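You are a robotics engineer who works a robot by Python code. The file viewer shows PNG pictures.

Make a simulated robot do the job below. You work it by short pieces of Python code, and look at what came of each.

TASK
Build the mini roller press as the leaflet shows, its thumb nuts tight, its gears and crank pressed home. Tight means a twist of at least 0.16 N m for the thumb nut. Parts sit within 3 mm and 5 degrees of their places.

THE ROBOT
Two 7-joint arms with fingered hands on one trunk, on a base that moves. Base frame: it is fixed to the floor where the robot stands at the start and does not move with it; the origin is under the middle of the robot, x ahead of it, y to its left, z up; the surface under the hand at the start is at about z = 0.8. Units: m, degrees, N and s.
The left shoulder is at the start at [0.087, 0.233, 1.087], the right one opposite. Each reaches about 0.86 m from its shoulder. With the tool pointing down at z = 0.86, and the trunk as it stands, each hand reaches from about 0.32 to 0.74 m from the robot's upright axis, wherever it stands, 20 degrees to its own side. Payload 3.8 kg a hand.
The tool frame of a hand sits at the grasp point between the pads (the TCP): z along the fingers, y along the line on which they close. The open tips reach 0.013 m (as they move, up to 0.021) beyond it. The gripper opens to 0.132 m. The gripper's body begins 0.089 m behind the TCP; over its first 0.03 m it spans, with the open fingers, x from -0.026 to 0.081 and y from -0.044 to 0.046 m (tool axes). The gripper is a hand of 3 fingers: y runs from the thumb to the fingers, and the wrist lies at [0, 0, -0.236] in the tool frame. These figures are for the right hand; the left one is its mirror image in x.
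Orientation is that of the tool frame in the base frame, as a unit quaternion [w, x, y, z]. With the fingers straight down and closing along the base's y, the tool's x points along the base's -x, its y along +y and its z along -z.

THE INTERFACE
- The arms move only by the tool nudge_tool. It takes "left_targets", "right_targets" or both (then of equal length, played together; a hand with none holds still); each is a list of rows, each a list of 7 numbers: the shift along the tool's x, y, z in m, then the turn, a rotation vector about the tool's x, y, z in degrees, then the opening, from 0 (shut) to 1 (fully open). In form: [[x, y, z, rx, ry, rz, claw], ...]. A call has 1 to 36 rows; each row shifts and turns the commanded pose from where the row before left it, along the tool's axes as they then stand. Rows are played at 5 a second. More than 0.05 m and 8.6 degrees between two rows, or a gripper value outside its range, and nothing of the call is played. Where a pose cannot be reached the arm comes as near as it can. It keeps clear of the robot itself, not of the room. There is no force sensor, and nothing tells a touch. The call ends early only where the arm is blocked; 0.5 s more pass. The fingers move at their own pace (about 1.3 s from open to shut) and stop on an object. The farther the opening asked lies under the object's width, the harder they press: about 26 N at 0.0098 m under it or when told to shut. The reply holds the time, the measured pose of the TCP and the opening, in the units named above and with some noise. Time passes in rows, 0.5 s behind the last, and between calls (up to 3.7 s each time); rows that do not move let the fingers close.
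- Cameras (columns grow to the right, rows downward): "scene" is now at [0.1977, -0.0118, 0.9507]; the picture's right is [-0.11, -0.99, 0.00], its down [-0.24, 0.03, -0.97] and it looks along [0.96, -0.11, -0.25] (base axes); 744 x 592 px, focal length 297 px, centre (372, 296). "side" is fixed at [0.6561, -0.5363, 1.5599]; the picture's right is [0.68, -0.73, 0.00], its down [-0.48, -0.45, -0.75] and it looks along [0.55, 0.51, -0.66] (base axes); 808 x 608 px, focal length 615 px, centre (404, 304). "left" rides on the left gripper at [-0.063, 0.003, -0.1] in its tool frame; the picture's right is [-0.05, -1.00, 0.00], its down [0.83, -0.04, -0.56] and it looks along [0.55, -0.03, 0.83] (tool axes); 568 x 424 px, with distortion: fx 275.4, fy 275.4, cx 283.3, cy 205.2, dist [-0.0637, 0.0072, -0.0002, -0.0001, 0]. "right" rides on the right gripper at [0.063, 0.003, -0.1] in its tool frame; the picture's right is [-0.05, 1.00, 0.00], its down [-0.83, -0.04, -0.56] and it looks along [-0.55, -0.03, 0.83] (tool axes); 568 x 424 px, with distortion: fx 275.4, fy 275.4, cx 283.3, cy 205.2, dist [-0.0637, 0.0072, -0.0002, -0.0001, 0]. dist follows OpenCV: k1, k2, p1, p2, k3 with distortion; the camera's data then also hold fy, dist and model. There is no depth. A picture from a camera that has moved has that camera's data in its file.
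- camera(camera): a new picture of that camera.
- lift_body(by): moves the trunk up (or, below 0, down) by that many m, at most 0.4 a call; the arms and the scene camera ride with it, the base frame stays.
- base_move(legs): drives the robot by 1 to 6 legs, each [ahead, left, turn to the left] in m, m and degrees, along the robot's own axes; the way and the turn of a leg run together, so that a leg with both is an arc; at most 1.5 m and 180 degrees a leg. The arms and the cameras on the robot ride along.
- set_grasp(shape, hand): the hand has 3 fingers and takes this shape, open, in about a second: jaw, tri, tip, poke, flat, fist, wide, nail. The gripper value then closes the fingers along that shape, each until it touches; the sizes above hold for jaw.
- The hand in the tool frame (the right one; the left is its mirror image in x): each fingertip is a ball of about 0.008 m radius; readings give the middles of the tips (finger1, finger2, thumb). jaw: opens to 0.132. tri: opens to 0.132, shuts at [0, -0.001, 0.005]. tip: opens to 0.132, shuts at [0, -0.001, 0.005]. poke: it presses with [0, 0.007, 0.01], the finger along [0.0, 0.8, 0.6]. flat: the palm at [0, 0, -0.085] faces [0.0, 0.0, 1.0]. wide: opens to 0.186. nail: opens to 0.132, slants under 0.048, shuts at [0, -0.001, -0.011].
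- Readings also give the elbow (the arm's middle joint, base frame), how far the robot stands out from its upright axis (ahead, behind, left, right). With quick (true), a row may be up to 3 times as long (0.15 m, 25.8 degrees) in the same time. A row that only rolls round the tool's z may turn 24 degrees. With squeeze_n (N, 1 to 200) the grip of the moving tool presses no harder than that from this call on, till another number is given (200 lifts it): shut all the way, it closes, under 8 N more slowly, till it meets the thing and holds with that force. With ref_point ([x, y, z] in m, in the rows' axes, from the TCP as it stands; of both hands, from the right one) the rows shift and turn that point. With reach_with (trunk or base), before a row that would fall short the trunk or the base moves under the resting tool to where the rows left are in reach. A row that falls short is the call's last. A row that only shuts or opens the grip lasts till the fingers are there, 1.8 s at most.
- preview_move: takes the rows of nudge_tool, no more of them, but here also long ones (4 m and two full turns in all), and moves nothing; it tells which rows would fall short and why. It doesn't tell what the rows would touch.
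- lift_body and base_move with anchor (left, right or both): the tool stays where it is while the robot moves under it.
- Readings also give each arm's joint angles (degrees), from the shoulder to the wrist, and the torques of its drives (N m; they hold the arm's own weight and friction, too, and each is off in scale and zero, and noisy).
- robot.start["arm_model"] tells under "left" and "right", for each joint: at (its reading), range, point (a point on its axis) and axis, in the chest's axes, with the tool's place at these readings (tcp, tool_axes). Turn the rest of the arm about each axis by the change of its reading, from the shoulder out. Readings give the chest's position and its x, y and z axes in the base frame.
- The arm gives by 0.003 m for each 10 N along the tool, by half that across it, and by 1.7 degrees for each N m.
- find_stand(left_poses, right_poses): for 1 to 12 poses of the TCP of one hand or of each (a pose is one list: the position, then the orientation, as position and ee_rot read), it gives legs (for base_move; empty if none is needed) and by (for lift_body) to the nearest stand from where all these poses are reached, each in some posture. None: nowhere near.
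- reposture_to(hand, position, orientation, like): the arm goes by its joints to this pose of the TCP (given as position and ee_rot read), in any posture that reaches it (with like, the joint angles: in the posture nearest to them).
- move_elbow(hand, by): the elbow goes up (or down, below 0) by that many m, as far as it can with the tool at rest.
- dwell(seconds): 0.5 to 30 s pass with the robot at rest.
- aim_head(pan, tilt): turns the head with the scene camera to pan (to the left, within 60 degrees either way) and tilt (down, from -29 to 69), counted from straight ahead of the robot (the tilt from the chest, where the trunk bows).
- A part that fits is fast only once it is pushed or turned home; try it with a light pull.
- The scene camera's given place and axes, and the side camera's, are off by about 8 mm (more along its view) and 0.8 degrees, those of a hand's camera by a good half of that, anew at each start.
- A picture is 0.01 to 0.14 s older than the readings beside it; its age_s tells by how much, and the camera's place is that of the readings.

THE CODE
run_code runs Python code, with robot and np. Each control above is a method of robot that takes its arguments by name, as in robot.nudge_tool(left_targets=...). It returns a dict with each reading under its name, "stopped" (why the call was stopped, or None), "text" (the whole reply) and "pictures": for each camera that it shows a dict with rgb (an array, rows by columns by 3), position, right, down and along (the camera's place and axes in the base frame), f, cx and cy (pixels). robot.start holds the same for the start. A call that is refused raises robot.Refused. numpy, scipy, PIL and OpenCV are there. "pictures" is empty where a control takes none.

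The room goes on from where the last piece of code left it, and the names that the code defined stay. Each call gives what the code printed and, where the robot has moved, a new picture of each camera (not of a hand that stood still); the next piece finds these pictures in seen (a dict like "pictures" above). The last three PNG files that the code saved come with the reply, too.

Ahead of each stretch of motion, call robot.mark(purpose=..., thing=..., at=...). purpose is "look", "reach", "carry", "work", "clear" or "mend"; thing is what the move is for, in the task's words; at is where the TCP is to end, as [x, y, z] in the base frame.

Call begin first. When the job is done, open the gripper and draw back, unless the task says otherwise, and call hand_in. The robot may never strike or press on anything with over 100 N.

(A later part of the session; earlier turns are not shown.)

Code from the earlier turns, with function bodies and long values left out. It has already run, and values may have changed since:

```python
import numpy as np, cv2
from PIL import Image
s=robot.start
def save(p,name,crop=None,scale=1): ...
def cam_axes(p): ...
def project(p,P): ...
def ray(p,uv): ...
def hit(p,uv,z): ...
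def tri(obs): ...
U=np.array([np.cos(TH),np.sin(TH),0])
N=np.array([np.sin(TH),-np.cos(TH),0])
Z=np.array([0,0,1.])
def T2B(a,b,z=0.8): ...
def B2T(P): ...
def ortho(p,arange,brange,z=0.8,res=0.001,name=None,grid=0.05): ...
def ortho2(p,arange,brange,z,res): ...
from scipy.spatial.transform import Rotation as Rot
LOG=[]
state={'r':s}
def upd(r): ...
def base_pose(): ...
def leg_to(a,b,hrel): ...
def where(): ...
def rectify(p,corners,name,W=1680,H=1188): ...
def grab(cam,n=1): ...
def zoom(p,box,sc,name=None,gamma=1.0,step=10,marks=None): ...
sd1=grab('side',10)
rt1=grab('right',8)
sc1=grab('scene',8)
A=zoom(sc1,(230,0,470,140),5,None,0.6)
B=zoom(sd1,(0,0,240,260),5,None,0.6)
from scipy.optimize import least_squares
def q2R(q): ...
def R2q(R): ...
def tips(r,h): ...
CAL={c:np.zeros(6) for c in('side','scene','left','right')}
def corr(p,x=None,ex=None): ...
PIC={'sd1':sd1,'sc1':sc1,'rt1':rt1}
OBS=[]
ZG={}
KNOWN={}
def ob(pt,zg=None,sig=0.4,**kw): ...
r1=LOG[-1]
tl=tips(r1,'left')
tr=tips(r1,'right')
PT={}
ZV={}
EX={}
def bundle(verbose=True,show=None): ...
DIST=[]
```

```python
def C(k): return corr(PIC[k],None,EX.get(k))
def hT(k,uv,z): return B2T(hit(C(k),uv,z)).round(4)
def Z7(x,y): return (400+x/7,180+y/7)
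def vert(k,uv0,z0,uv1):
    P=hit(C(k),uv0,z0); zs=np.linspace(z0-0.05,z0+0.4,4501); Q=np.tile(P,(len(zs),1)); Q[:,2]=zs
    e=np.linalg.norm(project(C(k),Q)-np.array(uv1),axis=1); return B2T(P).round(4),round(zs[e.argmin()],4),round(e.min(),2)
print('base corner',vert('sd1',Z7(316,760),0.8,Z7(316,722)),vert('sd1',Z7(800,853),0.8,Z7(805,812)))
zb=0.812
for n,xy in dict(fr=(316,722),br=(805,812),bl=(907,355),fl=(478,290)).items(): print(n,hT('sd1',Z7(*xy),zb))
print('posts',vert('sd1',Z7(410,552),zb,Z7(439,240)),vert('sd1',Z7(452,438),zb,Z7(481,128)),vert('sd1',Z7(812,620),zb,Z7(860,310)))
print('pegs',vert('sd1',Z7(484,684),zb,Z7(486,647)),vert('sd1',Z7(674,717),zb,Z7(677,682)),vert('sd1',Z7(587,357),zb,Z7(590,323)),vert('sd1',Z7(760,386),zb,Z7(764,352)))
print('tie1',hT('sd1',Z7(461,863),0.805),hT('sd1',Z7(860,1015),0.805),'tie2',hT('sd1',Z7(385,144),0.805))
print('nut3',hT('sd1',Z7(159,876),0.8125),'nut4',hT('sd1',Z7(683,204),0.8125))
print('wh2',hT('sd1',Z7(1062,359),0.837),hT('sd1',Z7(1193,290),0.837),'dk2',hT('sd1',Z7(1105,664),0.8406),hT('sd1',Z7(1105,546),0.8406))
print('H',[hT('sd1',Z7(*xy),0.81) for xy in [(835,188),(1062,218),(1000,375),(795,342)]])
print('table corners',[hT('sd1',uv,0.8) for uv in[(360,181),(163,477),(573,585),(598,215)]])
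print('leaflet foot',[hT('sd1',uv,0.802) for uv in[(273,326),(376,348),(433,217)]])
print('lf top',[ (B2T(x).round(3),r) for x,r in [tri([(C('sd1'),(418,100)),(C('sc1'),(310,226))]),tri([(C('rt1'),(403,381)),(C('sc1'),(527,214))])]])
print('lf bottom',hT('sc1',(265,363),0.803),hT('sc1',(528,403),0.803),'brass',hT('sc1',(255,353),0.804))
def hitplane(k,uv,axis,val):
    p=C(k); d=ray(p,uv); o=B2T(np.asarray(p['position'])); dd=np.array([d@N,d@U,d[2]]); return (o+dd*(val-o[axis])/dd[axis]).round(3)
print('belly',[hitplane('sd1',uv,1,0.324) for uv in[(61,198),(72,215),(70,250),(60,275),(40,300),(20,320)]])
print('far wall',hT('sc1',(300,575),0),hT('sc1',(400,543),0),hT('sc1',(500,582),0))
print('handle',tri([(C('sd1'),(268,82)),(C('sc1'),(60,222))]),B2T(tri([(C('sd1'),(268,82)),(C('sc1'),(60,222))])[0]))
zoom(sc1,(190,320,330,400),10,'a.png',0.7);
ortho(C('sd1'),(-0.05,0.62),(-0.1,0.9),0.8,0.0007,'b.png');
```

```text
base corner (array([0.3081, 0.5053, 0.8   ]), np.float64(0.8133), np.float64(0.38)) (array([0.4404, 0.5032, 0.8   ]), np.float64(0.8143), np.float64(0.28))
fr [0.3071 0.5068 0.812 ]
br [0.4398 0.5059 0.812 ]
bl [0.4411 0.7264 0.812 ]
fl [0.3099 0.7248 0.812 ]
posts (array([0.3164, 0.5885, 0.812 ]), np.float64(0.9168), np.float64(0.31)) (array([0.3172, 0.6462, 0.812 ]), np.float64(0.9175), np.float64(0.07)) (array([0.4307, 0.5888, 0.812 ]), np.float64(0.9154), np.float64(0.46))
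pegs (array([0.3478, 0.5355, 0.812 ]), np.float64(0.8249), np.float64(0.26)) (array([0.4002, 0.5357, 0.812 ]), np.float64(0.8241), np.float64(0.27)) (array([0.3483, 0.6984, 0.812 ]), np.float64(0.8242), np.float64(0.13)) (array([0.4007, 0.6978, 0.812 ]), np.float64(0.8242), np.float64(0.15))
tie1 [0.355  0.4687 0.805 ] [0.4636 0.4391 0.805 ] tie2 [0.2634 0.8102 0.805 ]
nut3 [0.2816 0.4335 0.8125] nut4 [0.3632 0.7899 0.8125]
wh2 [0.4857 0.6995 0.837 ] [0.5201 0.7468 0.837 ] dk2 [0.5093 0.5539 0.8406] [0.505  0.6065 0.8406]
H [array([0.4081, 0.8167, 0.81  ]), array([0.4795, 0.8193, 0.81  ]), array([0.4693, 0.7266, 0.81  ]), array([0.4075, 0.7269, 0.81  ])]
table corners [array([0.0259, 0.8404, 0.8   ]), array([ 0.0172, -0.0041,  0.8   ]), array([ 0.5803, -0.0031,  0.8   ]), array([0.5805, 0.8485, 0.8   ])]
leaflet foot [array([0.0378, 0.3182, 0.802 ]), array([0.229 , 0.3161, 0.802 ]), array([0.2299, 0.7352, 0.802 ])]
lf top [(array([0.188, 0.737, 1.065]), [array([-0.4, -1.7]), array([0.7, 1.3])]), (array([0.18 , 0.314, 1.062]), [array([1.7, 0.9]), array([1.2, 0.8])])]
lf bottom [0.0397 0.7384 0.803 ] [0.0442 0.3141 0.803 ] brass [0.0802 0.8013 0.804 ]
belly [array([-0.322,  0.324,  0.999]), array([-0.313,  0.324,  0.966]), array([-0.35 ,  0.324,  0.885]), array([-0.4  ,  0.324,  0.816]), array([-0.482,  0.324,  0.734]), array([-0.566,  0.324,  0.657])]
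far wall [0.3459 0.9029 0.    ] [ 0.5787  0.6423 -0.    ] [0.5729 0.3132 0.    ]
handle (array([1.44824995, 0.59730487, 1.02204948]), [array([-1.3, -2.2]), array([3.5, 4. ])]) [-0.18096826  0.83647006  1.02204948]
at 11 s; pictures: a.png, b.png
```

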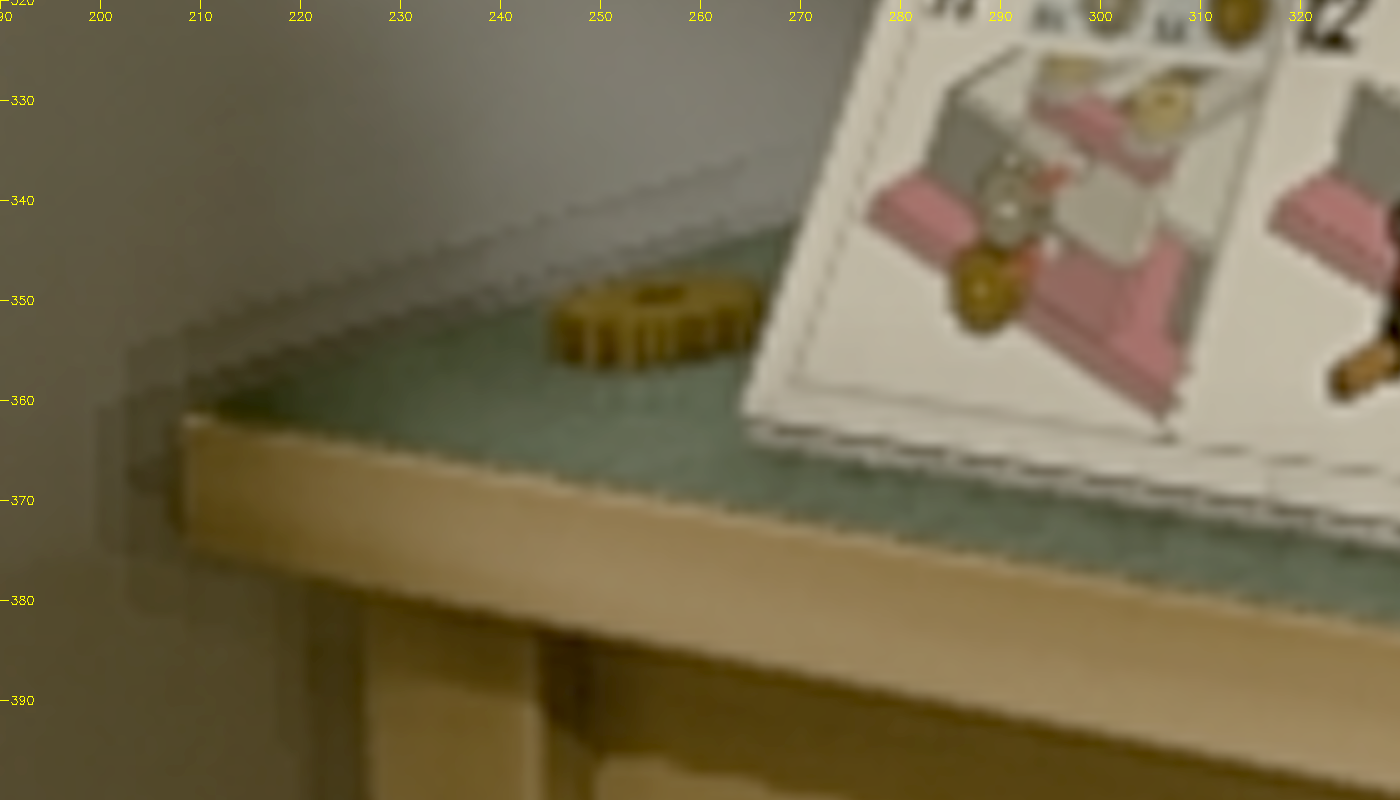

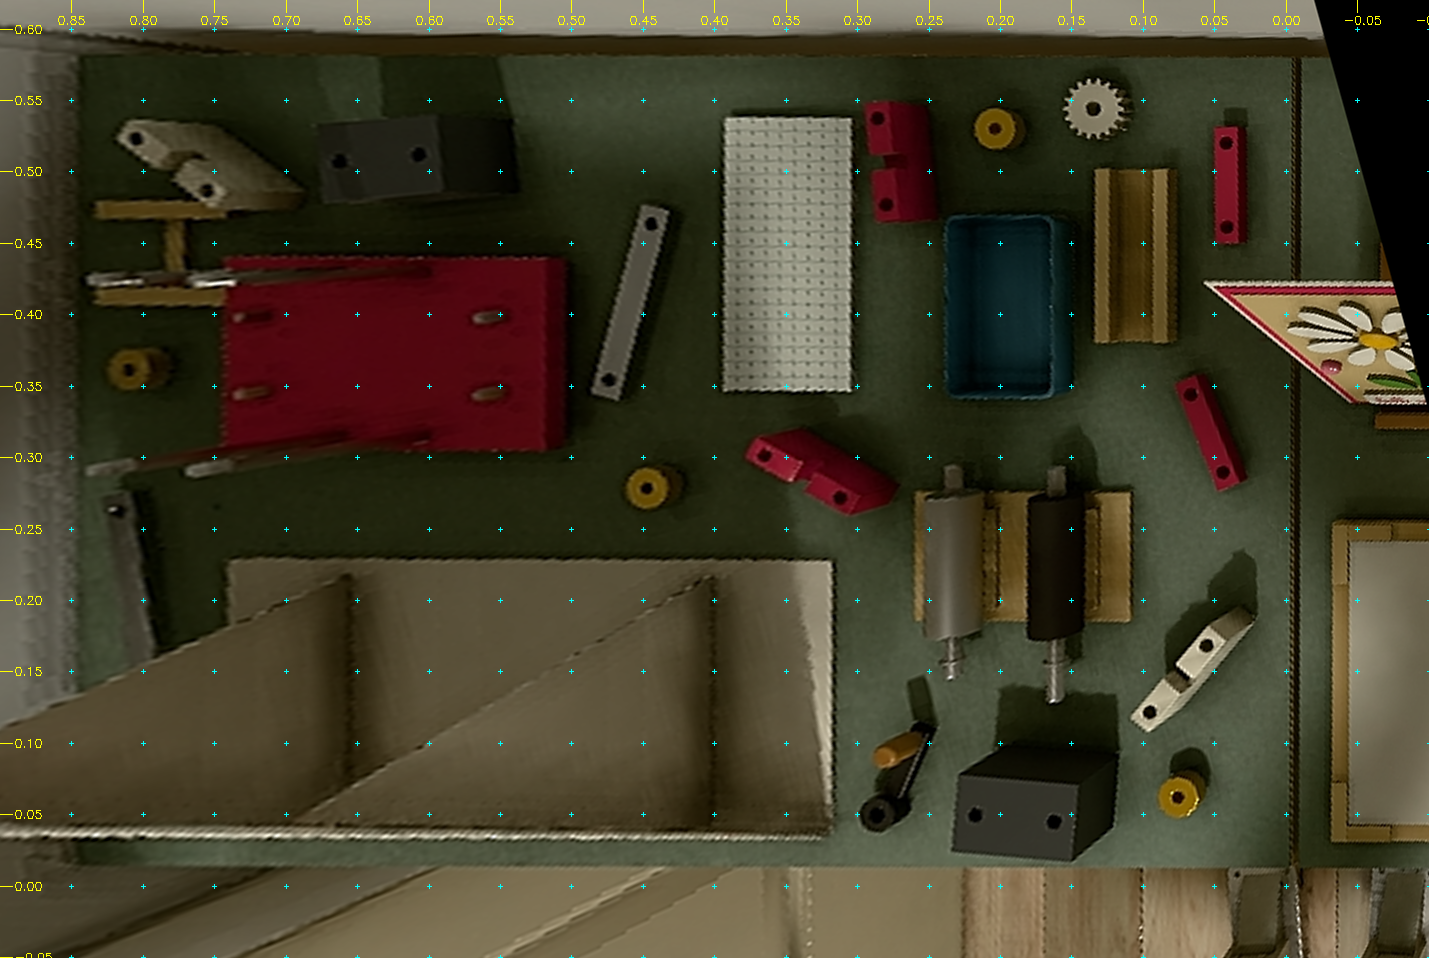

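```python
AM=s['arm_model']
def fk_chest(h,q):
    m=AM[h]; R=np.eye(3); t=np.zeros(3); pts=[]; axs=[]
    for i in range(7):
        p=np.array(m['point'][i]); a=np.array(m['axis'][i]); a=a/np.linalg.norm(a)
        pts.append(R@p+t); axs.append(R@a)
        Ri=Rot.from_rotvec(a*np.radians(q[i]-m['at'][i])).as_matrix()
        t=t+R@(p-Ri@p); R=R@Ri
    T=np.array(m['tool_axes']).T; u,_,vt=np.linalg.svd(T)
    return R@np.array(m['tcp'])+t,R@(u@vt),np.array(pts),np.array(axs)
def chest(r=None):
    r=r or state['r']; A=np.array(r['chest axes']).T; u,_,vt=np.linalg.svd(A); return np.array(r['chest position']),u@vt
def fk(h,q,ch=None):
    c,A=ch or chest(); p,R,pts,axs=fk_chest(h,q); return c+A@p,A@R,c+pts@A.T,axs@A.T
p,R,pts,axs=fk('left',r1['left_joint angles']); print(p,r1['left_position'],pts[3],r1['left_elbow']); print(B2T(pts).round(3))
TB=np.array([N,U,Z]).T   # table axes -> base
def Rdown(yaw):
    # tool z down; tool y (thumb->fingers) at angle yaw from +b, counter-clockwise seen from above
    return TB@Rot.from_euler('z',yaw,degrees=True).as_matrix()@np.diag([-1.,1,-1])
def pose(h,r=None):
    r=r or state['r']; return np.array(r[h+'_position']),q2R(r[h+'_ee_rot'])
def row(p0,R0,p1,R1,g): return [float(x) for x in np.r_[R0.T@(p1-p0),np.degrees(Rot.from_matrix(R0.T@R1).as_rotvec()),g]]
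p0,R0=pose('left')
print(np.round(R0.T@Rdown(0),3))
# virtual stand: shift targets so that they look like seen from a=-0.19
tg=T2B(0.374-0.36,0.617,0.84)
pv=robot.preview_move(left_targets=[row(p0,R0,tg,Rdown(80),0.3)]); print(pv)
tg=T2B(0.07-0.36,0.159,0.82)
pv=robot.preview_move(left_targets=[row(p0,R0,tg,Rdown(0),0.3)]); print(pv)
ps=[list(map(float,T2B(a,b,z)))+R2q(Rdown(y)) for a,b,z,y in[(0.294,0.309,0.82,0),(0.505,0.256,0.82,0),(0.431,0.617,0.83,90),(0.507,0.58,0.82,90),(0.07,0.159,0.82,90),(0.16,0.053,0.82,0),(0.5,0.72,0.82,0)]]
print(robot.find_stand(left_poses=ps))
```

```text
[1.14936633 0.39956273 1.11738226] [1.1485, 0.4, 1.1172] [1.33518649 0.58713101 1.21343054] [1.3353, 0.5862, 1.2096]
[[-0.495  0.5    1.065]
 [-0.467  0.559  1.087]
 [-0.397  0.618  1.12 ]
 [-0.224  0.731  1.213]
 [-0.181  0.659  1.268]
 [-0.142  0.48   1.354]
 [-0.142  0.48   1.299]]
[[ 1.    -0.002  0.   ]
 [ 0.002  1.     0.   ]
 [ 0.     0.     1.   ]]
{'stopped': None, 'text': 'every row is in reach\nleft fingertips at the last pose, as now bent (base frame): [[1.332, 0.397, 0.835], [1.309, 0.39, 0.835], [1.364, 0.252, 0.836]]', 'every row is in reach': '', 'left fingertips at the last pose, as now bent (base frame)': [[1.332, 0.397, 0.835], [1.309, 0.39, 0.835], [1.364, 0.252, 0.836]], 'pictures': {}}
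{'stopped': None, 'text': 'every row is in reach\nleft fingertips at the last pose, as now bent (base frame): [[0.867, 0.407, 0.815], [0.856, 0.428, 0.815], [0.729, 0.349, 0.816]]', 'every row is in reach': '', 'left fingertips at the last pose, as now bent (base frame)': [[0.867, 0.407, 0.815], [0.856, 0.428, 0.815], [0.729, 0.349, 0.816]], 'pictures': {}}
{'stopped': None, 'text': 'legs: [[0.45, 0.0, 0.0], [0.0, 0.0, -15.0]]\nby: 0.0', 'legs': [[0.45, 0.0, 0.0], [0.0, 0.0, -15.0]], 'by': 0.0, 'pictures': {}}
at 11 s; pictures: scene, side
```

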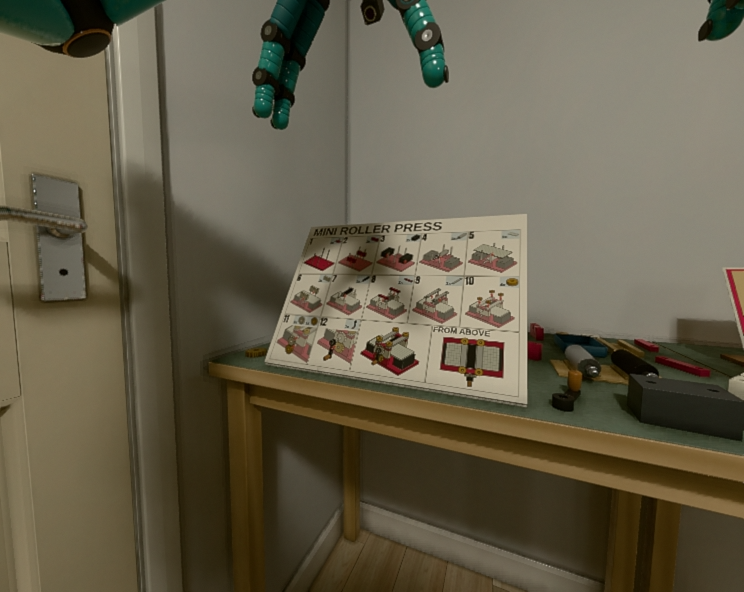

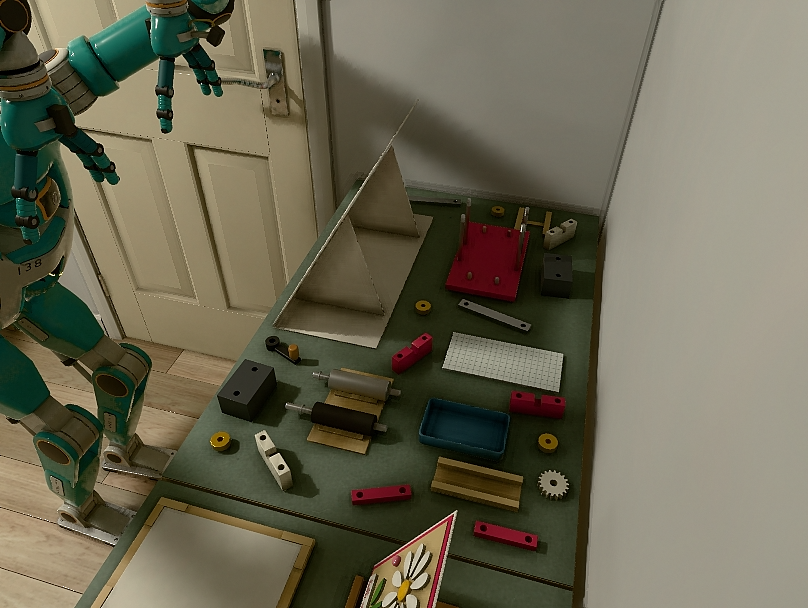

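```python
def swivel(h,pts):
    S,E,W=pts[1],pts[3],pts[5]; u=(W-S)/np.linalg.norm(W-S)
    up=Z-u*(u@Z); up/=np.linalg.norm(up); out=np.cross(up,u)*(1 if h=='left' else -1)
    e=E-S; return np.degrees(np.arctan2(e@up,e@out))
def ik(h,p,R,q0,sw=None,ch=None,it=60):
    ch=ch or chest(); q=np.array(q0,float); rg=np.array(AM[h]['range'])
    for _ in range(it):
        pp,RR,pts,axs=fk(h,q,ch)
        e=np.r_[p-pp,0.2*Rot.from_matrix(R@RR.T).as_rotvec()]
        J=np.vstack([np.cross(axs,pp-pts).T,0.2*axs.T])
        if sw is not None:
            s0=swivel(h,pts); g=np.zeros(7)
            for i in range(4):
                Ri=Rot.from_rotvec(axs[i]*1e-4).as_matrix(); p2=pts.copy(); p2[i+1:]=(pts[i+1:]-pts[i])@Ri.T+pts[i]; g[i]=np.radians(swivel(h,p2)-s0)/1e-4
            J=np.vstack([J,0.03*g]); e=np.r_[e,0.03*np.radians((sw-s0+180)%360-180)]
        if np.abs(e).max()<5e-5: break
        free=np.ones(7,bool)
        for _2 in range(3):
            Jf=J*free; dq=Jf.T@np.linalg.solve(Jf@Jf.T+2e-5*np.eye(len(e)),e)
            blk=((q<=rg[:,0])&(dq<0))|((q>=rg[:,1])&(dq>0))
            if not blk.any(): break
            free&=~blk
        dq=np.degrees(dq); dq*=min(1,15/max(np.abs(dq).max(),1e-9)); q=np.clip(q+dq,rg[:,0],rg[:,1])
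    pp,RR,pts,axs=fk(h,q,ch)
    return q,float(np.linalg.norm(np.r_[p-pp,0.2*Rot.from_matrix(R@RR.T).as_rotvec()])),pts
LF0=np.array([0.04,0.315,0.803]); LFU=np.array([0.145,0,0.261]); LFL=np.linalg.norm(LFU); LFU=LFU/LFL
def d_leaf(T):
    d=T-LF0; u=np.clip(d@LFU,0,LFL); v=np.clip(d[...,1],0,0.422)
    return np.linalg.norm(d-u[...,None]*LFU-v[...,None]*np.array([0,1.,0]),axis=-1)
def spheres(h,p,R,pts,g=0.4):
    L=[]
    for t in np.linspace(0,1,7): L.append((pts[1]+(pts[3]-pts[1])*t,0.06,'upper'))
    L.append((pts[3],0.075,'elbow'))
    for t in np.linspace(0,1,9): L.append((pts[3]+(pts[5]-pts[3])*t,0.058-0.012*t,'fore'))
    for z in(-0.2,-0.165,-0.13,-0.11): L.append((p+R@[0,0,z],0.046,'hand'))
    sx=1 if h=='right' else -1
    L.append((p+R@[0.066*sx,0,-0.105],0.022,'cam'))
    for sy in(1,-1):
        for y,z in((0.008+0.066*g,0.005),(0.03+0.045*g,-0.035),(0.04+0.02*g,-0.07)): L.append((p+R@[0,sy*y,z],0.018,'fing'))
    return L
def clear(h,p,R,pts,g=0.4):
    L=spheres(h,p,R,pts,g); T=B2T(np.array([l[0] for l in L])); r=np.array([l[1] for l in L])
    dl=d_leaf(T)-r; db=0.595-T[:,0]-r; df=np.where(T[:,0]<-0.02,0.80,0.862)-T[:,1]-r
    return {'leaf':(round(dl.min(),3),L[dl.argmin()][2]),'back':(round(db.min(),3),L[db.argmin()][2]),'far':(round(df.min(),3),L[df.argmin()][2])}
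def chest_at(a,b,hrel,r=None):
    r=r or state['r']; c,A=chest(r); x,y,h=r['robot x, y, heading']
    Rz=Rot.from_euler('z',hrel-62.8-h,degrees=True).as_matrix()
    return T2B(a,b,0.)+Rz@(c-np.array([x,y,0])),Rz@A
print('start swivel',swivel('left',fk('left',r1['left_joint angles'])[2]))
KEY=dict(red1=(0.294,0.309,0.822),red2=(0.505,0.256,0.822),sideF=(0.317,0.617,0.835),sideB=(0.431,0.617,0.835),dark1=(0.07,0.159,0.825),dark2=(0.507,0.58,0.825),grey=(0.22,0.225,0.82),bed=(0.443,0.344,0.813),wh1=(0.16,0.053,0.825),wh2=(0.503,0.723,0.825),black=(0.22,0.153,0.82),cap1=(0.319,0.05,0.813),cap2=(0.49,0.036,0.813),tie1=(0.41,0.454,0.813),tie2=(0.207,0.80,0.813),nut1=(0.069,0.068,0.813),nut2=(0.529,0.194,0.813),nut3=(0.282,0.434,0.813),nut4=(0.363,0.79,0.813),gearw=(0.543,0.13,0.813),brass=(0.08,0.8,0.813))
def survey(h,stand,keys=None,sws=(0,30,50,70,90)):
    ch=chest_at(*stand); print(h,stand,'shoulder',B2T(fk(h,r1[h+'_joint angles'],ch)[2][1]).round(3))
    for k in keys or KEY:
        p=T2B(*KEY[k]); out=[]
        for sw in sws:
            q,e,pts=ik(h,p,Rdown(0),r1[h+'_joint angles'],sw,ch); c=clear(h,p,Rdown(0),pts)
            out.append('   --unreach--   ' if e>0.002 else '%3.0f:L%+.2f W%+.2f '%(swivel(h,pts),c['leaf'][0],c['far'][0]))
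        print('%6s'%k,''.join(out),q.round(0))
survey('left',(-0.19,0.27,-8))
```

```text
start swivel -5.916064317416086
left (-0.19, 0.27, -8) shoulder [-0.074  0.491  1.087]
  red1  -0:L-0.05 W+0.19  30:L+0.04 W+0.22  50:L+0.05 W+0.24  68:L+0.05 W+0.25  69:L+0.05 W+0.25  [ 157.   36. -147.  107.  -40.   35.  -32.]
  red2    --unreach--    30:L-0.05 W+0.25  50:L-0.05 W+0.25  70:L-0.05 W+0.25    --unreach--    [ 128.   17. -147.   27.  -18.   74.  -64.]
 sideF  -0:L-0.04 W+0.00  30:L+0.02 W+0.03  33:L+0.02 W+0.04    --unreach--      --unreach--    [ 153.   92. -147.  106.  -72.   61.  -55.]
 sideB  -0:L-0.05 W+0.06  30:L+0.03 W+0.09  50:L+0.07 W+0.12  52:L+0.07 W+0.13    --unreach--    [ 170.  105. -147.  103.  -74.   66.  -63.]
 dark1  -0:L-0.05 W+0.25  30:L+0.04 W+0.25  50:L+0.08 W+0.25  70:L+0.09 W+0.25  72:L+0.09 W+0.25  [ 170.   11. -123.  119.  -42.   27.   12.]
 dark2  -0:L-0.04 W+0.14  30:L-0.01 W+0.16  50:L+0.02 W+0.18  64:L+0.03 W+0.20  64:L+0.03 W+0.21  [ 129.   55. -147.   48.  -29.   66.  -87.]
  grey  -0:L-0.05 W+0.25  30:L+0.00 W+0.25  50:L+0.01 W+0.25  70:L+0.03 W+0.25  83:L+0.03 W+0.25  [ 167.   16. -147.  110.  -15.   27.  -36.]
   bed  -0:L-0.06 W+0.22  30:L+0.01 W+0.24  50:L+0.04 W+0.25  68:L+0.06 W+0.25  68:L+0.06 W+0.25  [ 141.   36. -147.   71.  -28.   52.  -57.]
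   wh1  -0:L-0.04 W+0.25  30:L+0.03 W+0.25  50:L+0.08 W+0.25  70:L+0.12 W+0.25  90:L+0.15 W+0.25  [ 169.   -6. -138.   84.   -0.   42.  -29.]
   wh2  -0:L-0.04 W+0.07  30:L-0.04 W+0.07  50:L-0.03 W+0.07  70:L-0.03 W+0.07 106:L-0.03 W+0.07  [ 103.   53.    5.    2. -164.   90. -112.]
 black  -0:L-0.05 W+0.25  30:L+0.02 W+0.25  50:L+0.04 W+0.25  70:L+0.07 W+0.25  90:L+0.09 W+0.25  [ 167.    5. -146.   98.   -0.   34.  -42.]
  cap1   0:L-0.06 W+0.25  30:L-0.02 W+0.25  50:L+0.01 W+0.25  70:L+0.03 W+0.25  83:L+0.04 W+0.25  [ 145.   -4. -147.   47.   -8.   62.  -38.]
  cap2    --unreach--      --unreach--      --unreach--      --unreach--      --unreach--    [ 127.    5.  -63.   17. -106.   74.  -41.]
  tie1  -0:L-0.06 W+0.12  30:L+0.03 W+0.15  50:L+0.07 W+0.19  59:L+0.08 W+0.22  59:L+0.08 W+0.22  [ 144.   55. -147.   87.  -44.   48.  -56.]
  tie2   0:L+0.02 W-0.09  30:L+0.02 W-0.08  50:L+0.01 W-0.05  70:L+0.01 W-0.00  88:L+0.00 W-0.00  [  -3.  147.  -42.  104.   -3.   33. -131.]
  nut1  -0:L-0.05 W+0.25  30:L+0.04 W+0.25  50:L+0.10 W+0.25  70:L+0.15 W+0.25  77:L+0.17 W+0.25  [ 170.   -3. -123.   98.  -23.   35.   -2.]
  nut2    --unreach--      --unreach--      --unreach--      --unreach--      --unreach--    [126.  10. -86.  12. -78.  74. -62.]
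  nut3  -0:L-0.06 W+0.08  30:L+0.02 W+0.11  50:L+0.03 W+0.17  52:L+0.03 W+0.18    --unreach--    [ 170.   65. -147.  132.  -74.   48.  -11.]
  nut4   0:L-0.00 W-0.00  30:L+0.01 W+0.01  44:L+0.02 W+0.01    --unreach--      --unreach--    [ 137.   92. -147.   71.  -53.   61.  -95.]
 gearw    --unreach--      --unreach--      --unreach--      --unreach--      --unreach--    [127.  13. -73.  19. -93.  72. -51.]
 brass    --unreach--    32:L-0.00 W-0.05  50:L-0.00 W-0.03  70:L-0.00 W-0.00  83:L-0.00 W-0.00  [  25.  147.  -72.  124.  -19.   23. -133.]
at 11 s; pictures: none, as the robot has not moved
```

```python
robot.mark(purpose='reach',thing='red bearing block',at=[float(x) for x in T2B(-0.14,0.48,1.22)])
r=upd(robot.lift_body(by=0.10)); print(r['text'])
r2=r
p,R,pts,axs=fk('left',r['left_joint angles']); print(B2T(pts).round(3),swivel('left',pts))
```

```text
time: 12.8
left_position: [1.1498, 0.397, 1.2145]
left_ee_rot: [-0.002, 0.52, 0.854, 0.001]
left_width: 0.1321
left_shape: jaw
left_fingertips: [[-0.0124, 0.0735, 0.0053], [0.0117, 0.0736, 0.0046], [0.0002, -0.0755, 0.0046]]
left_joint angles: [110.7, 58.4, -55.8, 94.1, -66.5, 115.0, -21.5]
left_joint torques: [12.84, 3.28, 6.15, -1.94, 0.09, 0.06, 0.04]
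left_elbow: [1.3026, 0.6143, 1.3158]
right_position: [0.8771, 0.2569, 1.2126]
right_ee_rot: [-0.001, 0.52, 0.854, 0.001]
right_width: 0.1318
right_shape: jaw
right_fingertips: [[0.0128, 0.0743, 0.0044], [-0.0121, 0.0745, 0.0046], [0.0003, -0.0755, 0.0041]]
right_joint angles: [109.8, 58.9, -55.0, 95.0, 113.3, -115.0, -21.1]
right_joint torques: [13.19, 2.27, 6.54, -1.83, 0.12, 0.08, 0.08]
right_elbow: [0.6085, 0.261, 1.3132]
trunk travel left (down, up): [-0.475, 0.007]
robot x, y, heading: [0.8234, 0.6921, -62.7]
stands out: [0.503, 0.28, 0.461, 0.465]
chest position: [0.8197, 0.7023, 1.177]
chest axes: [[0.4539, -0.876, -0.1631], [0.8879, 0.46, 0.0001], [0.075, -0.1448, 0.9866]]
head pan, tilt: [22.0, 5.0]
[[-0.543  0.499  1.174]
 [-0.52   0.56   1.197]
 [-0.446  0.614  1.228]
 [-0.261  0.715  1.316]
 [-0.206  0.649  1.366]
 [-0.138  0.479  1.451]
 [-0.138  0.479  1.396]] -5.787870260754773
at 13 s; pictures: scene, right, left, side
```

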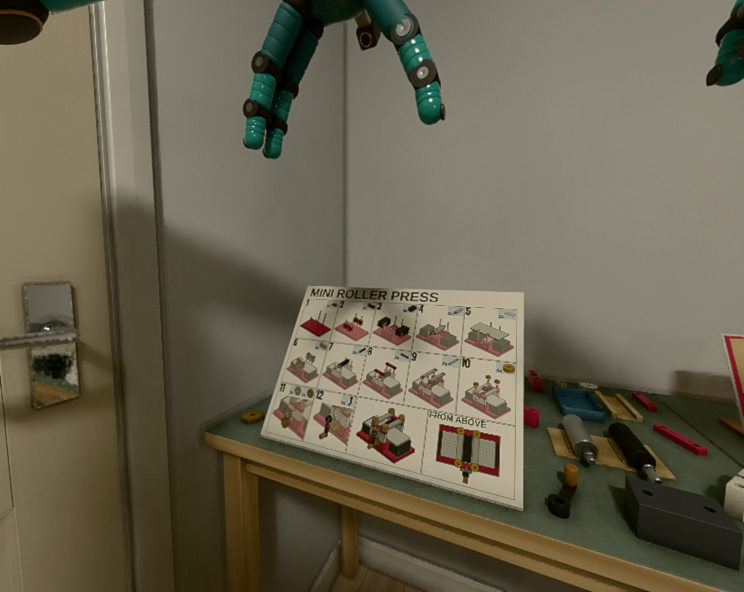

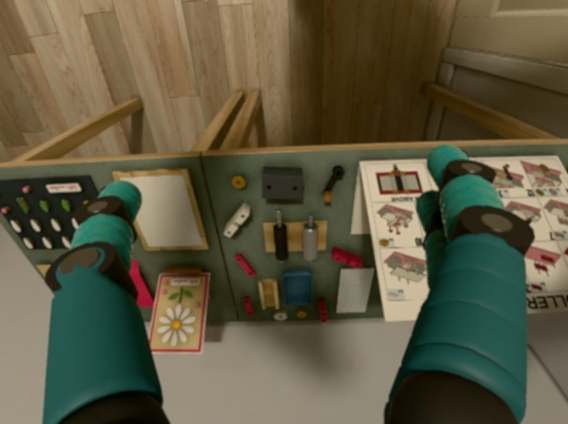

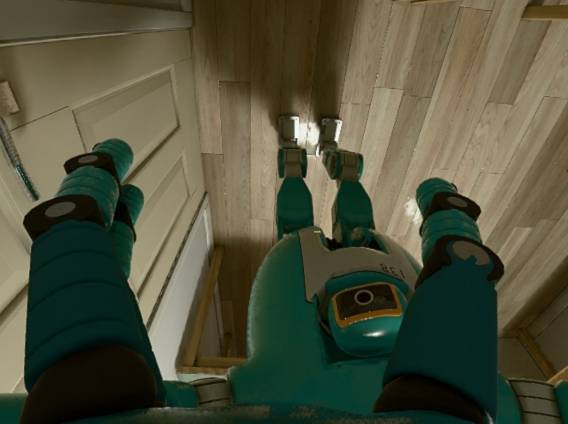

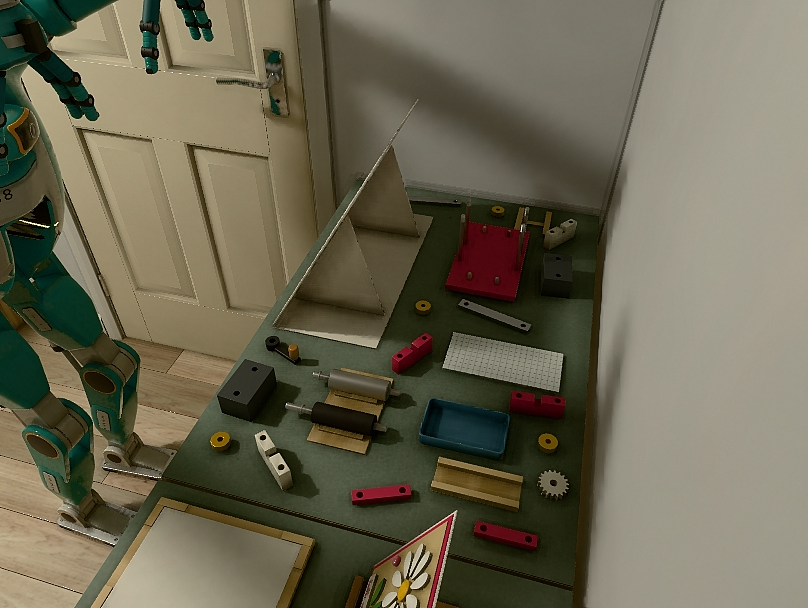

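```python
PIC['sd2']=grab('side',4); PIC['sc2']=grab('scene',6); PIC['rt2']=grab('right',4); PIC['lt2']=grab('left',4)
zoom(PIC['sd2'],(0,60,200,560),3,'a.png',0.6,step=20)
rectify(PIC['sc2'],[(307,286),(524,292),(523,509),(261,435)],'b.png');
EX['sd2']=np.zeros(6)
print('body',[hitplane('sd2',uv,1,0.324)-[-0.551,0,0] for uv in[(35,110),(48,135),(60,170),(64,205),(58,240),(50,255)]])
print('left thigh',[hitplane('sd2',uv,1,0.424)-[-0.551,0,0] for uv in[(55,258),(75,280),(95,310),(105,335),(135,350),(140,385)]])
for st in[(-0.13,0.27,-8),(-0.13,0.22,-15)]: survey('left',st)
```

```text
body [array([0.249, 0.324, 1.155]), array([0.255, 0.324, 1.116]), array([0.251, 0.324, 1.055]), array([0.23 , 0.324, 0.985]), array([0.183, 0.324, 0.904]), array([0.149, 0.324, 0.863])]
left thigh [array([0.036, 0.424, 0.76 ]), array([0.064, 0.424, 0.706]), array([0.083, 0.424, 0.623]), array([0.081, 0.424, 0.545]), array([0.15 , 0.424, 0.514]), array([0.123, 0.424, 0.382])]
left (-0.13, 0.27, -8) shoulder [-0.069  0.498  1.203]
  red1  -0:L-0.00 W+0.19  30:L+0.06 W+0.23  50:L+0.06 W+0.24  70:L+0.06 W+0.24  75:L+0.06 W+0.24  [ 128.   22. -147.  103.  -43.   21.  -27.]
  red2    --unreach--      --unreach--      --unreach--      --unreach--      --unreach--    [ 102.    9. -147.   27.  -17.   63.  -63.]
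 sideF   0:L-0.02 W-0.00  30:L+0.04 W+0.02  50:L+0.06 W+0.07  53:L+0.06 W+0.08    --unreach--    [ 116.   76. -147.  105.  -72.   37.  -52.]
 sideB  -0:L-0.01 W+0.06  30:L+0.07 W+0.08  50:L+0.11 W+0.11  64:L+0.12 W+0.15  64:L+0.12 W+0.15  [ 110.   60. -147.   75.  -39.   43.  -79.]
 dark1   0:L-0.02 W+0.24  30:L+0.06 W+0.24  50:L+0.09 W+0.24  70:L+0.09 W+0.24  90:L+0.09 W+0.24  [ 155.  -15. -129.  112.   -1.    9.  -23.]
 dark2  -0:L-0.01 W+0.15  30:L+0.04 W+0.16  50:L+0.07 W+0.18  70:L+0.09 W+0.21  72:L+0.09 W+0.21  [ 101.   44. -147.   46.  -22.   55.  -89.]
  grey  -0:L-0.00 W+0.24  30:L+0.01 W+0.24  50:L+0.03 W+0.24  70:L+0.04 W+0.24  88:L+0.04 W+0.24  [ 139.    1. -147.  105.   -7.   14.  -41.]
   bed  -0:L+0.00 W+0.23  30:L+0.07 W+0.24  50:L+0.10 W+0.24  70:L+0.11 W+0.24  73:L+0.12 W+0.24  [ 113.   24. -147.   66.  -25.   42.  -58.]
   wh1  -0:L-0.01 W+0.24  30:L+0.07 W+0.24  50:L+0.11 W+0.24  70:L+0.15 W+0.24  90:L+0.17 W+0.24  [ 143.  -20. -138.   77.   -0.   34.  -27.]
   wh2  -0:L-0.01 W+0.07  30:L-0.00 W+0.07  50:L+0.00 W+0.07  70:L+0.00 W+0.07    --unreach--    [  77.   54.  -90.   21.  -66.   74. -100.]
 black  -0:L+0.00 W+0.24  30:L+0.04 W+0.24  50:L+0.07 W+0.24  70:L+0.08 W+0.24  90:L+0.10 W+0.24  [ 139.   -8. -145.   92.   -0.   24.  -40.]
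  cap1  -0:L-0.02 W+0.24  30:L+0.01 W+0.24  50:L+0.03 W+0.24  70:L+0.05 W+0.24  79:L+0.06 W+0.24  [ 115.  -15. -147.   36.  -13.   57.  -36.]
  cap2    --unreach--      --unreach--      --unreach--      --unreach--      --unreach--    [106. -11. -70.   2. -96.  61. -48.]
  tie1  -0:L-0.02 W+0.12  30:L+0.07 W+0.15  50:L+0.11 W+0.20  67:L+0.12 W+0.24  68:L+0.12 W+0.24  [ 114.   42. -147.   84.  -40.   35.  -57.]
  tie2    --unreach--    45:L+0.02 W-0.02  46:L+0.02 W-0.02  70:L+0.01 W-0.00  90:L+0.01 W-0.00  [ -52.  143.  -13.  100.   -0.   20. -133.]
  nut1  -0:L-0.02 W+0.24  30:L+0.08 W+0.24  50:L+0.14 W+0.24  70:L+0.17 W+0.24  90:L+0.18 W+0.24  [ 154.  -23. -128.   90.   -1.   23.  -18.]
  nut2    --unreach--      --unreach--      --unreach--      --unreach--      --unreach--    [  99.    2.  -59.   15. -109.   66.  -58.]
  nut3  -0:L-0.03 W+0.08  30:L+0.04 W+0.12  50:L+0.04 W+0.18  64:L+0.04 W+0.23  64:L+0.04 W+0.23  [ 121.   45. -147.  114.  -80.   25.  -11.]
  nut4   0:L+0.00 W-0.00  30:L+0.04 W+0.01  50:L+0.05 W+0.01  64:L+0.07 W+0.01  65:L+0.07 W+0.01  [ 101.   78. -147.   71.  -38.   43. -102.]
 gearw    --unreach--      --unreach--      --unreach--      --unreach--      --unreach--    [105.  -3. -89.   5. -71.  62. -61.]
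 brass  18:L-0.00 W-0.07  30:L-0.00 W-0.08  50:L-0.00 W-0.08  70:L-0.00 W-0.06  90:L-0.00 W-0.00  [ -31.  133.  -40.  120.   -1.    6. -148.]
left (-0.13, 0.22, -15) shoulder [-0.041  0.439  1.203]
  red1  -0:L-0.00 W+0.19  30:L+0.06 W+0.24  50:L+0.06 W+0.30  65:L+0.06 W+0.30  66:L+0.06 W+0.30  [ 123.   41. -147.  114.  -76.   24.   -4.]
  red2  -0:L+0.02 W+0.30  30:L+0.05 W+0.30  50:L+0.07 W+0.30  70:L+0.09 W+0.30  73:L+0.09 W+0.30  [ 107.   25. -147.   49.  -21.   53.  -62.]
 sideF   0:L-0.02 W+0.04  30:L+0.03 W+0.05  45:L+0.06 W+0.08  46:L+0.06 W+0.09    --unreach--    [ 115.   96. -147.  106.  -78.   43.  -58.]
 sideB  -0:L-0.01 W+0.09  30:L+0.07 W+0.10  50:L+0.11 W+0.14  60:L+0.12 W+0.16  60:L+0.12 W+0.16  [ 108.   76. -147.   78.  -45.   43.  -82.]
 dark1  -0:L-0.01 W+0.30  30:L+0.07 W+0.30  50:L+0.09 W+0.30  70:L+0.09 W+0.30  89:L+0.09 W+0.30  [ 152.   -9. -134.  126. -164.    2.  141.]
 dark2  -0:L-0.01 W+0.16  30:L+0.05 W+0.17  50:L+0.08 W+0.19  69:L+0.10 W+0.22  70:L+0.09 W+0.22  [ 100.   59. -147.   54.  -26.   51.  -92.]
  grey  -0:L+0.00 W+0.27  30:L+0.02 W+0.30  50:L+0.04 W+0.30  70:L+0.04 W+0.30  77:L+0.04 W+0.30  [ 132.   18. -147.  118.  -74.   12.   18.]
   bed  -0:L+0.00 W+0.22  30:L+0.07 W+0.25  50:L+0.11 W+0.29  68:L+0.12 W+0.30  68:L+0.12 W+0.30  [ 113.   42. -147.   80.  -38.   36.  -54.]
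   wh1  -0:L+0.01 W+0.30  30:L+0.10 W+0.30  50:L+0.14 W+0.30  70:L+0.17 W+0.30  90:L+0.19 W+0.30  [ 144.  -10. -140.   96.   -0.   21.  -28.]
   wh2  -0:L-0.00 W+0.07  30:L+0.01 W+0.07  50:L+0.01 W+0.07  70:L+0.02 W+0.07 106:L+0.03 W+0.07  [  69.   54.   17.    3. -164.   80. -117.]
 black  -0:L+0.01 W+0.30  30:L+0.06 W+0.30  50:L+0.08 W+0.30  70:L+0.10 W+0.30  85:L+0.11 W+0.30  [ 137.    5. -147.  107.  -20.   13.  -25.]
  cap1  -0:L+0.01 W+0.30  30:L+0.07 W+0.30  50:L+0.10 W+0.30  70:L+0.12 W+0.30  81:L+0.13 W+0.30  [ 123.   -1. -147.   67.  -14.   40.  -35.]
  cap2    --unreach--      --unreach--      --unreach--      --unreach--      --unreach--    [102.  -2. -87.  12. -76.  64. -52.]
  tie1  -0:L-0.03 W+0.13  30:L+0.08 W+0.16  50:L+0.12 W+0.21  62:L+0.13 W+0.24  62:L+0.13 W+0.24  [ 113.   60. -147.   92.  -54.   34.  -52.]
  tie2    --unreach--      --unreach--    50:L+0.01 W-0.00  70:L+0.01 W-0.00  90:L+0.01 W-0.00  [ -45.  130.  -26.   95.   -0.   24. -141.]
  nut1  -0:L+0.00 W+0.30  30:L+0.10 W+0.30  50:L+0.15 W+0.30  70:L+0.18 W+0.30  90:L+0.18 W+0.30  [ 152.  -16. -131.  106.   -0.   12.  -17.]
  nut2    --unreach--      --unreach--      --unreach--      --unreach--      --unreach--    [  89.   14.  -65.   10. -101.   75.  -59.]
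  nut3  -0:L-0.03 W+0.09  30:L+0.03 W+0.13  50:L+0.04 W+0.19  55:L+0.04 W+0.21  55:L+0.05 W+0.21  [ 116.   67. -147.  122.  -96.   32.   -8.]
  nut4   0:L-0.02 W+0.01  30:L+0.02 W+0.01  50:L+0.04 W+0.01  67:L+0.06 W+0.01    --unreach--    [ -66.  142.   -5.   73.    5.   33. -131.]
 gearw    --unreach--      --unreach--      --unreach--      --unreach--      --unreach--    [ 99.  10. -90.  17. -74.  64. -57.]
 brass    --unreach--    35:L-0.00 W-0.02  50:L-0.00 W-0.02  70:L-0.00 W-0.01  90:L-0.00 W-0.00  [  -1.  125.  -78.  113.   -0.   12. -158.]
at 13 s; pictures: a.png, b.png
```

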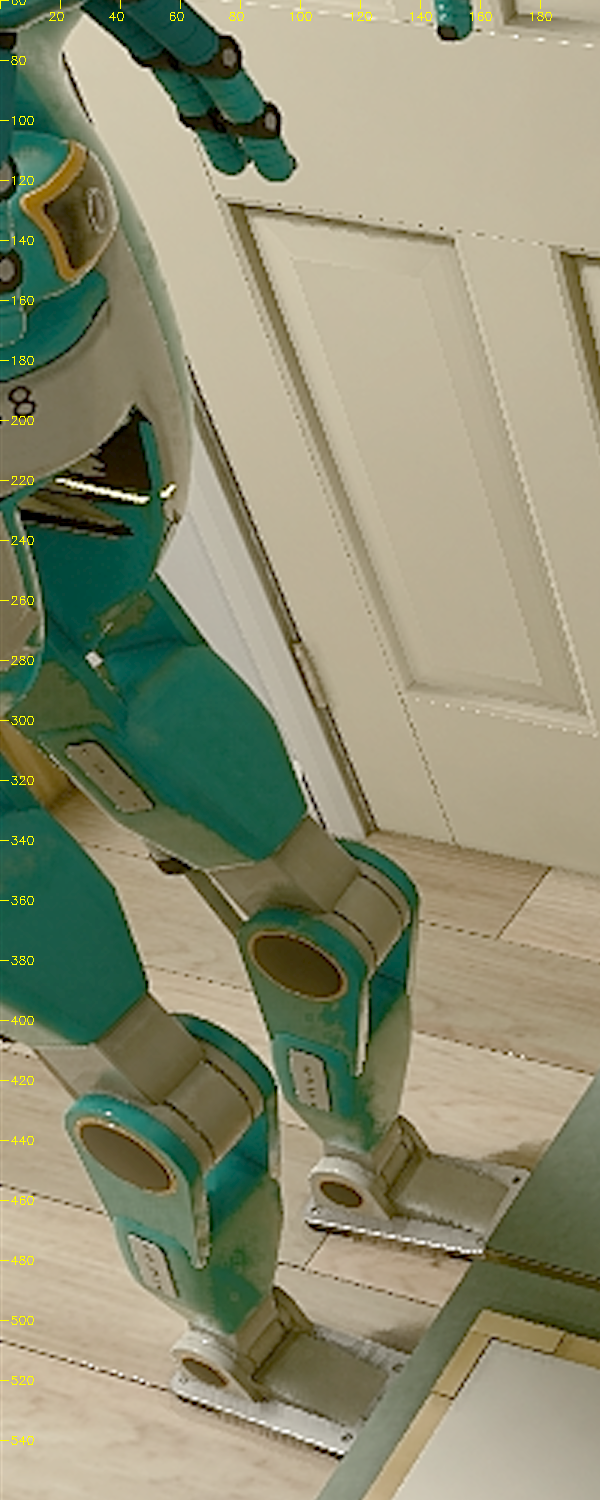

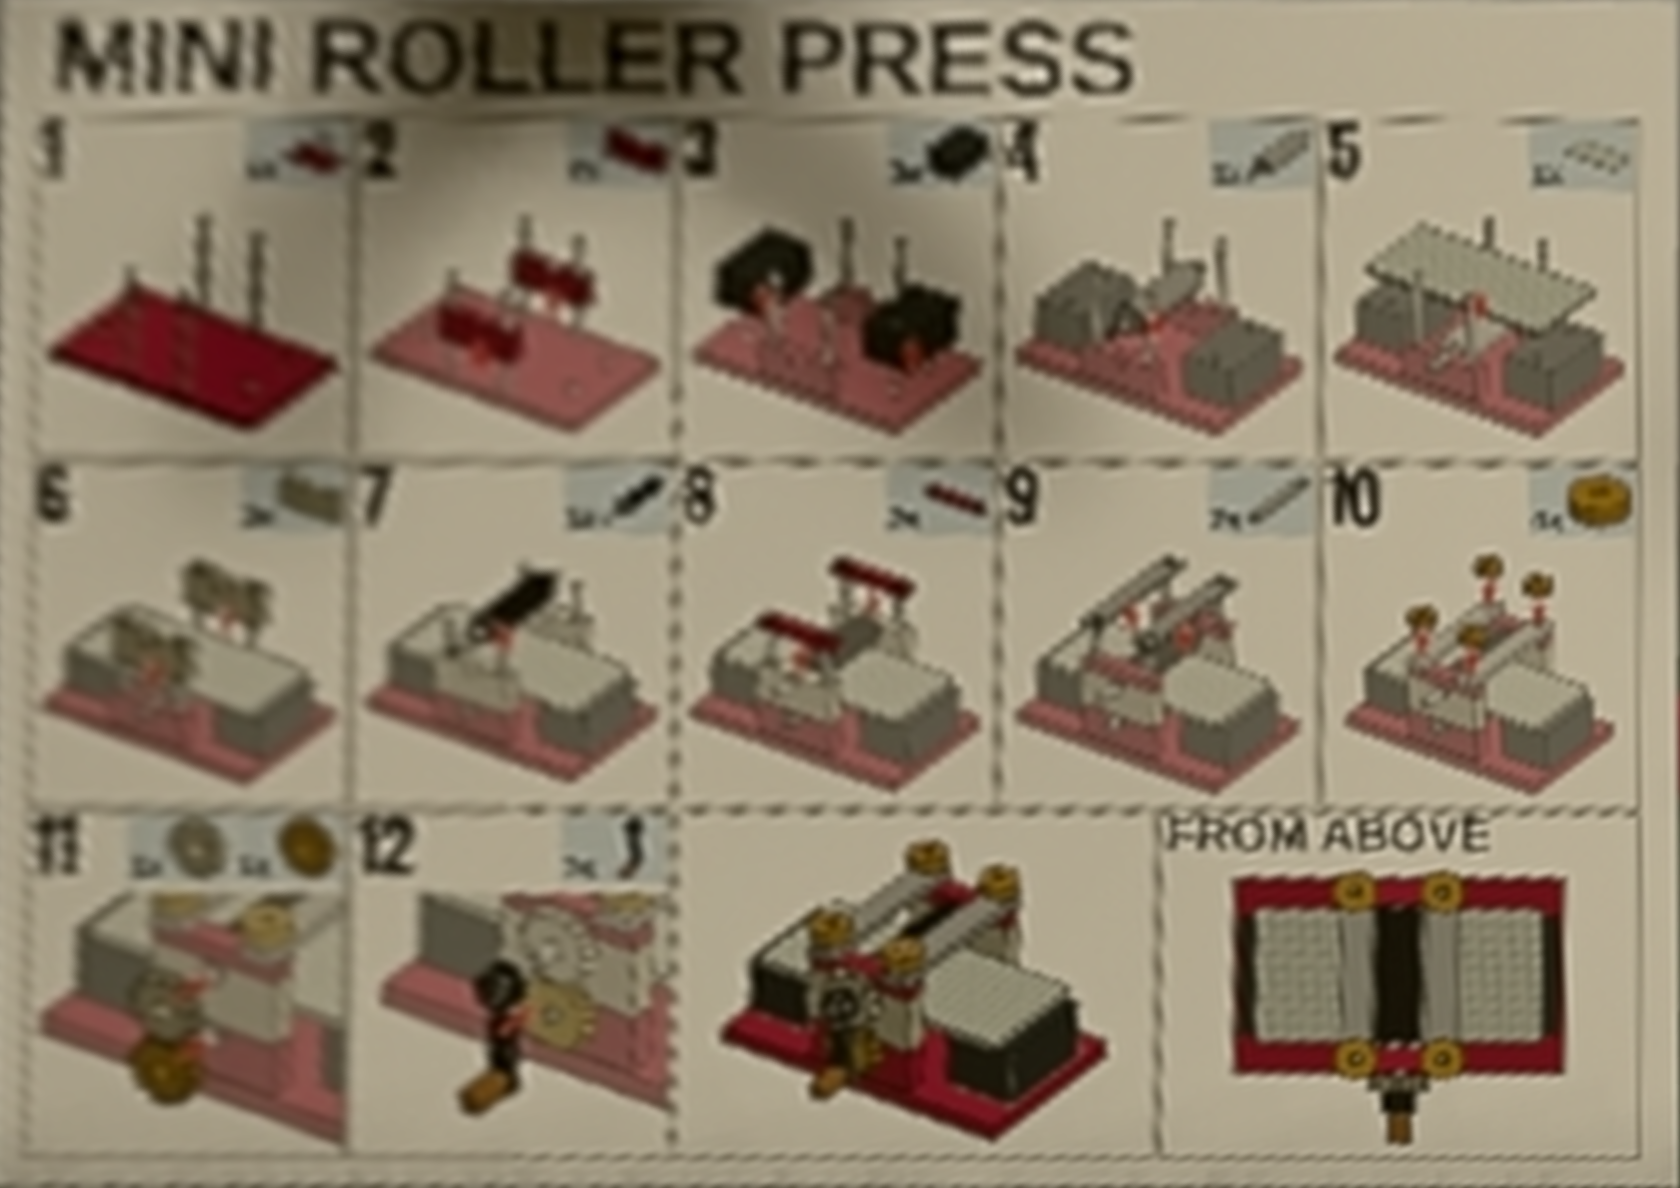

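```python
leg=leg_to(-0.135,0.265,-18); print(leg)
robot.mark(purpose='reach',thing='red bearing block',at=[float(x) for x in T2B(0.30,0.285,1.214)])
r=upd(robot.base_move(legs=[leg])); print(r['text']); where()
```

```text
[0.4217724452761177, 0.006398902902035057, -18.099999999999994]
STOPPED: stopped in leg 1: the robot was blocked (the scanner: something stands in the base's way); the commanded pose is now the measured one
time: 19.8
left_position: [1.179, -0.0706, 1.2172]
left_ee_rot: [0.001, 0.645, 0.764, 0.0]
left_width: 0.1321
left_shape: jaw
left_fingertips: [[-0.0124, 0.0735, 0.0053], [0.0117, 0.0736, 0.0046], [0.0002, -0.0755, 0.0046]]
left_joint angles: [110.8, 58.6, -55.7, 94.3, -66.4, 115.0, -21.4]
left_joint torques: [12.71, 2.73, 5.91, -2.35, 0.0, -0.03, 0.0]
left_elbow: [1.3933, 0.0866, 1.3163]
right_position: [0.8757, -0.1247, 1.2146]
right_ee_rot: [0.003, 0.646, 0.764, -0.001]
right_width: 0.1318
right_shape: jaw
right_fingertips: [[0.0128, 0.0743, 0.0044], [-0.0121, 0.0745, 0.0046], [0.0003, -0.0755, 0.0041]]
right_joint angles: [110.0, 59.0, -54.9, 95.0, 113.3, -115.0, -21.1]
right_joint torques: [13.78, 1.64, 6.9, -2.57, -0.03, 0.12, 0.03]
right_elbow: [0.6241, -0.0454, 1.3158]
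trunk travel left (down, up): [-0.474, 0.008]
robot x, y, heading: [0.9596, 0.3103, -80.1]
stands out: [0.499, 0.28, 0.462, 0.465]
chest position: [0.9582, 0.3196, 1.1774]
chest axes: [[0.1672, -0.9727, -0.1609], [0.9855, 0.1694, 0.0], [0.0273, -0.1586, 0.987]]
head pan, tilt: [22.0, 5.0]
stopped in leg 1: the robot was blocked (the scanner: something stands in the base's way); the commanded pose is now the measured one
base a,b,hrel [-0.149  0.271] -17.3
at 20 s; pictures: scene, right, left, side
```

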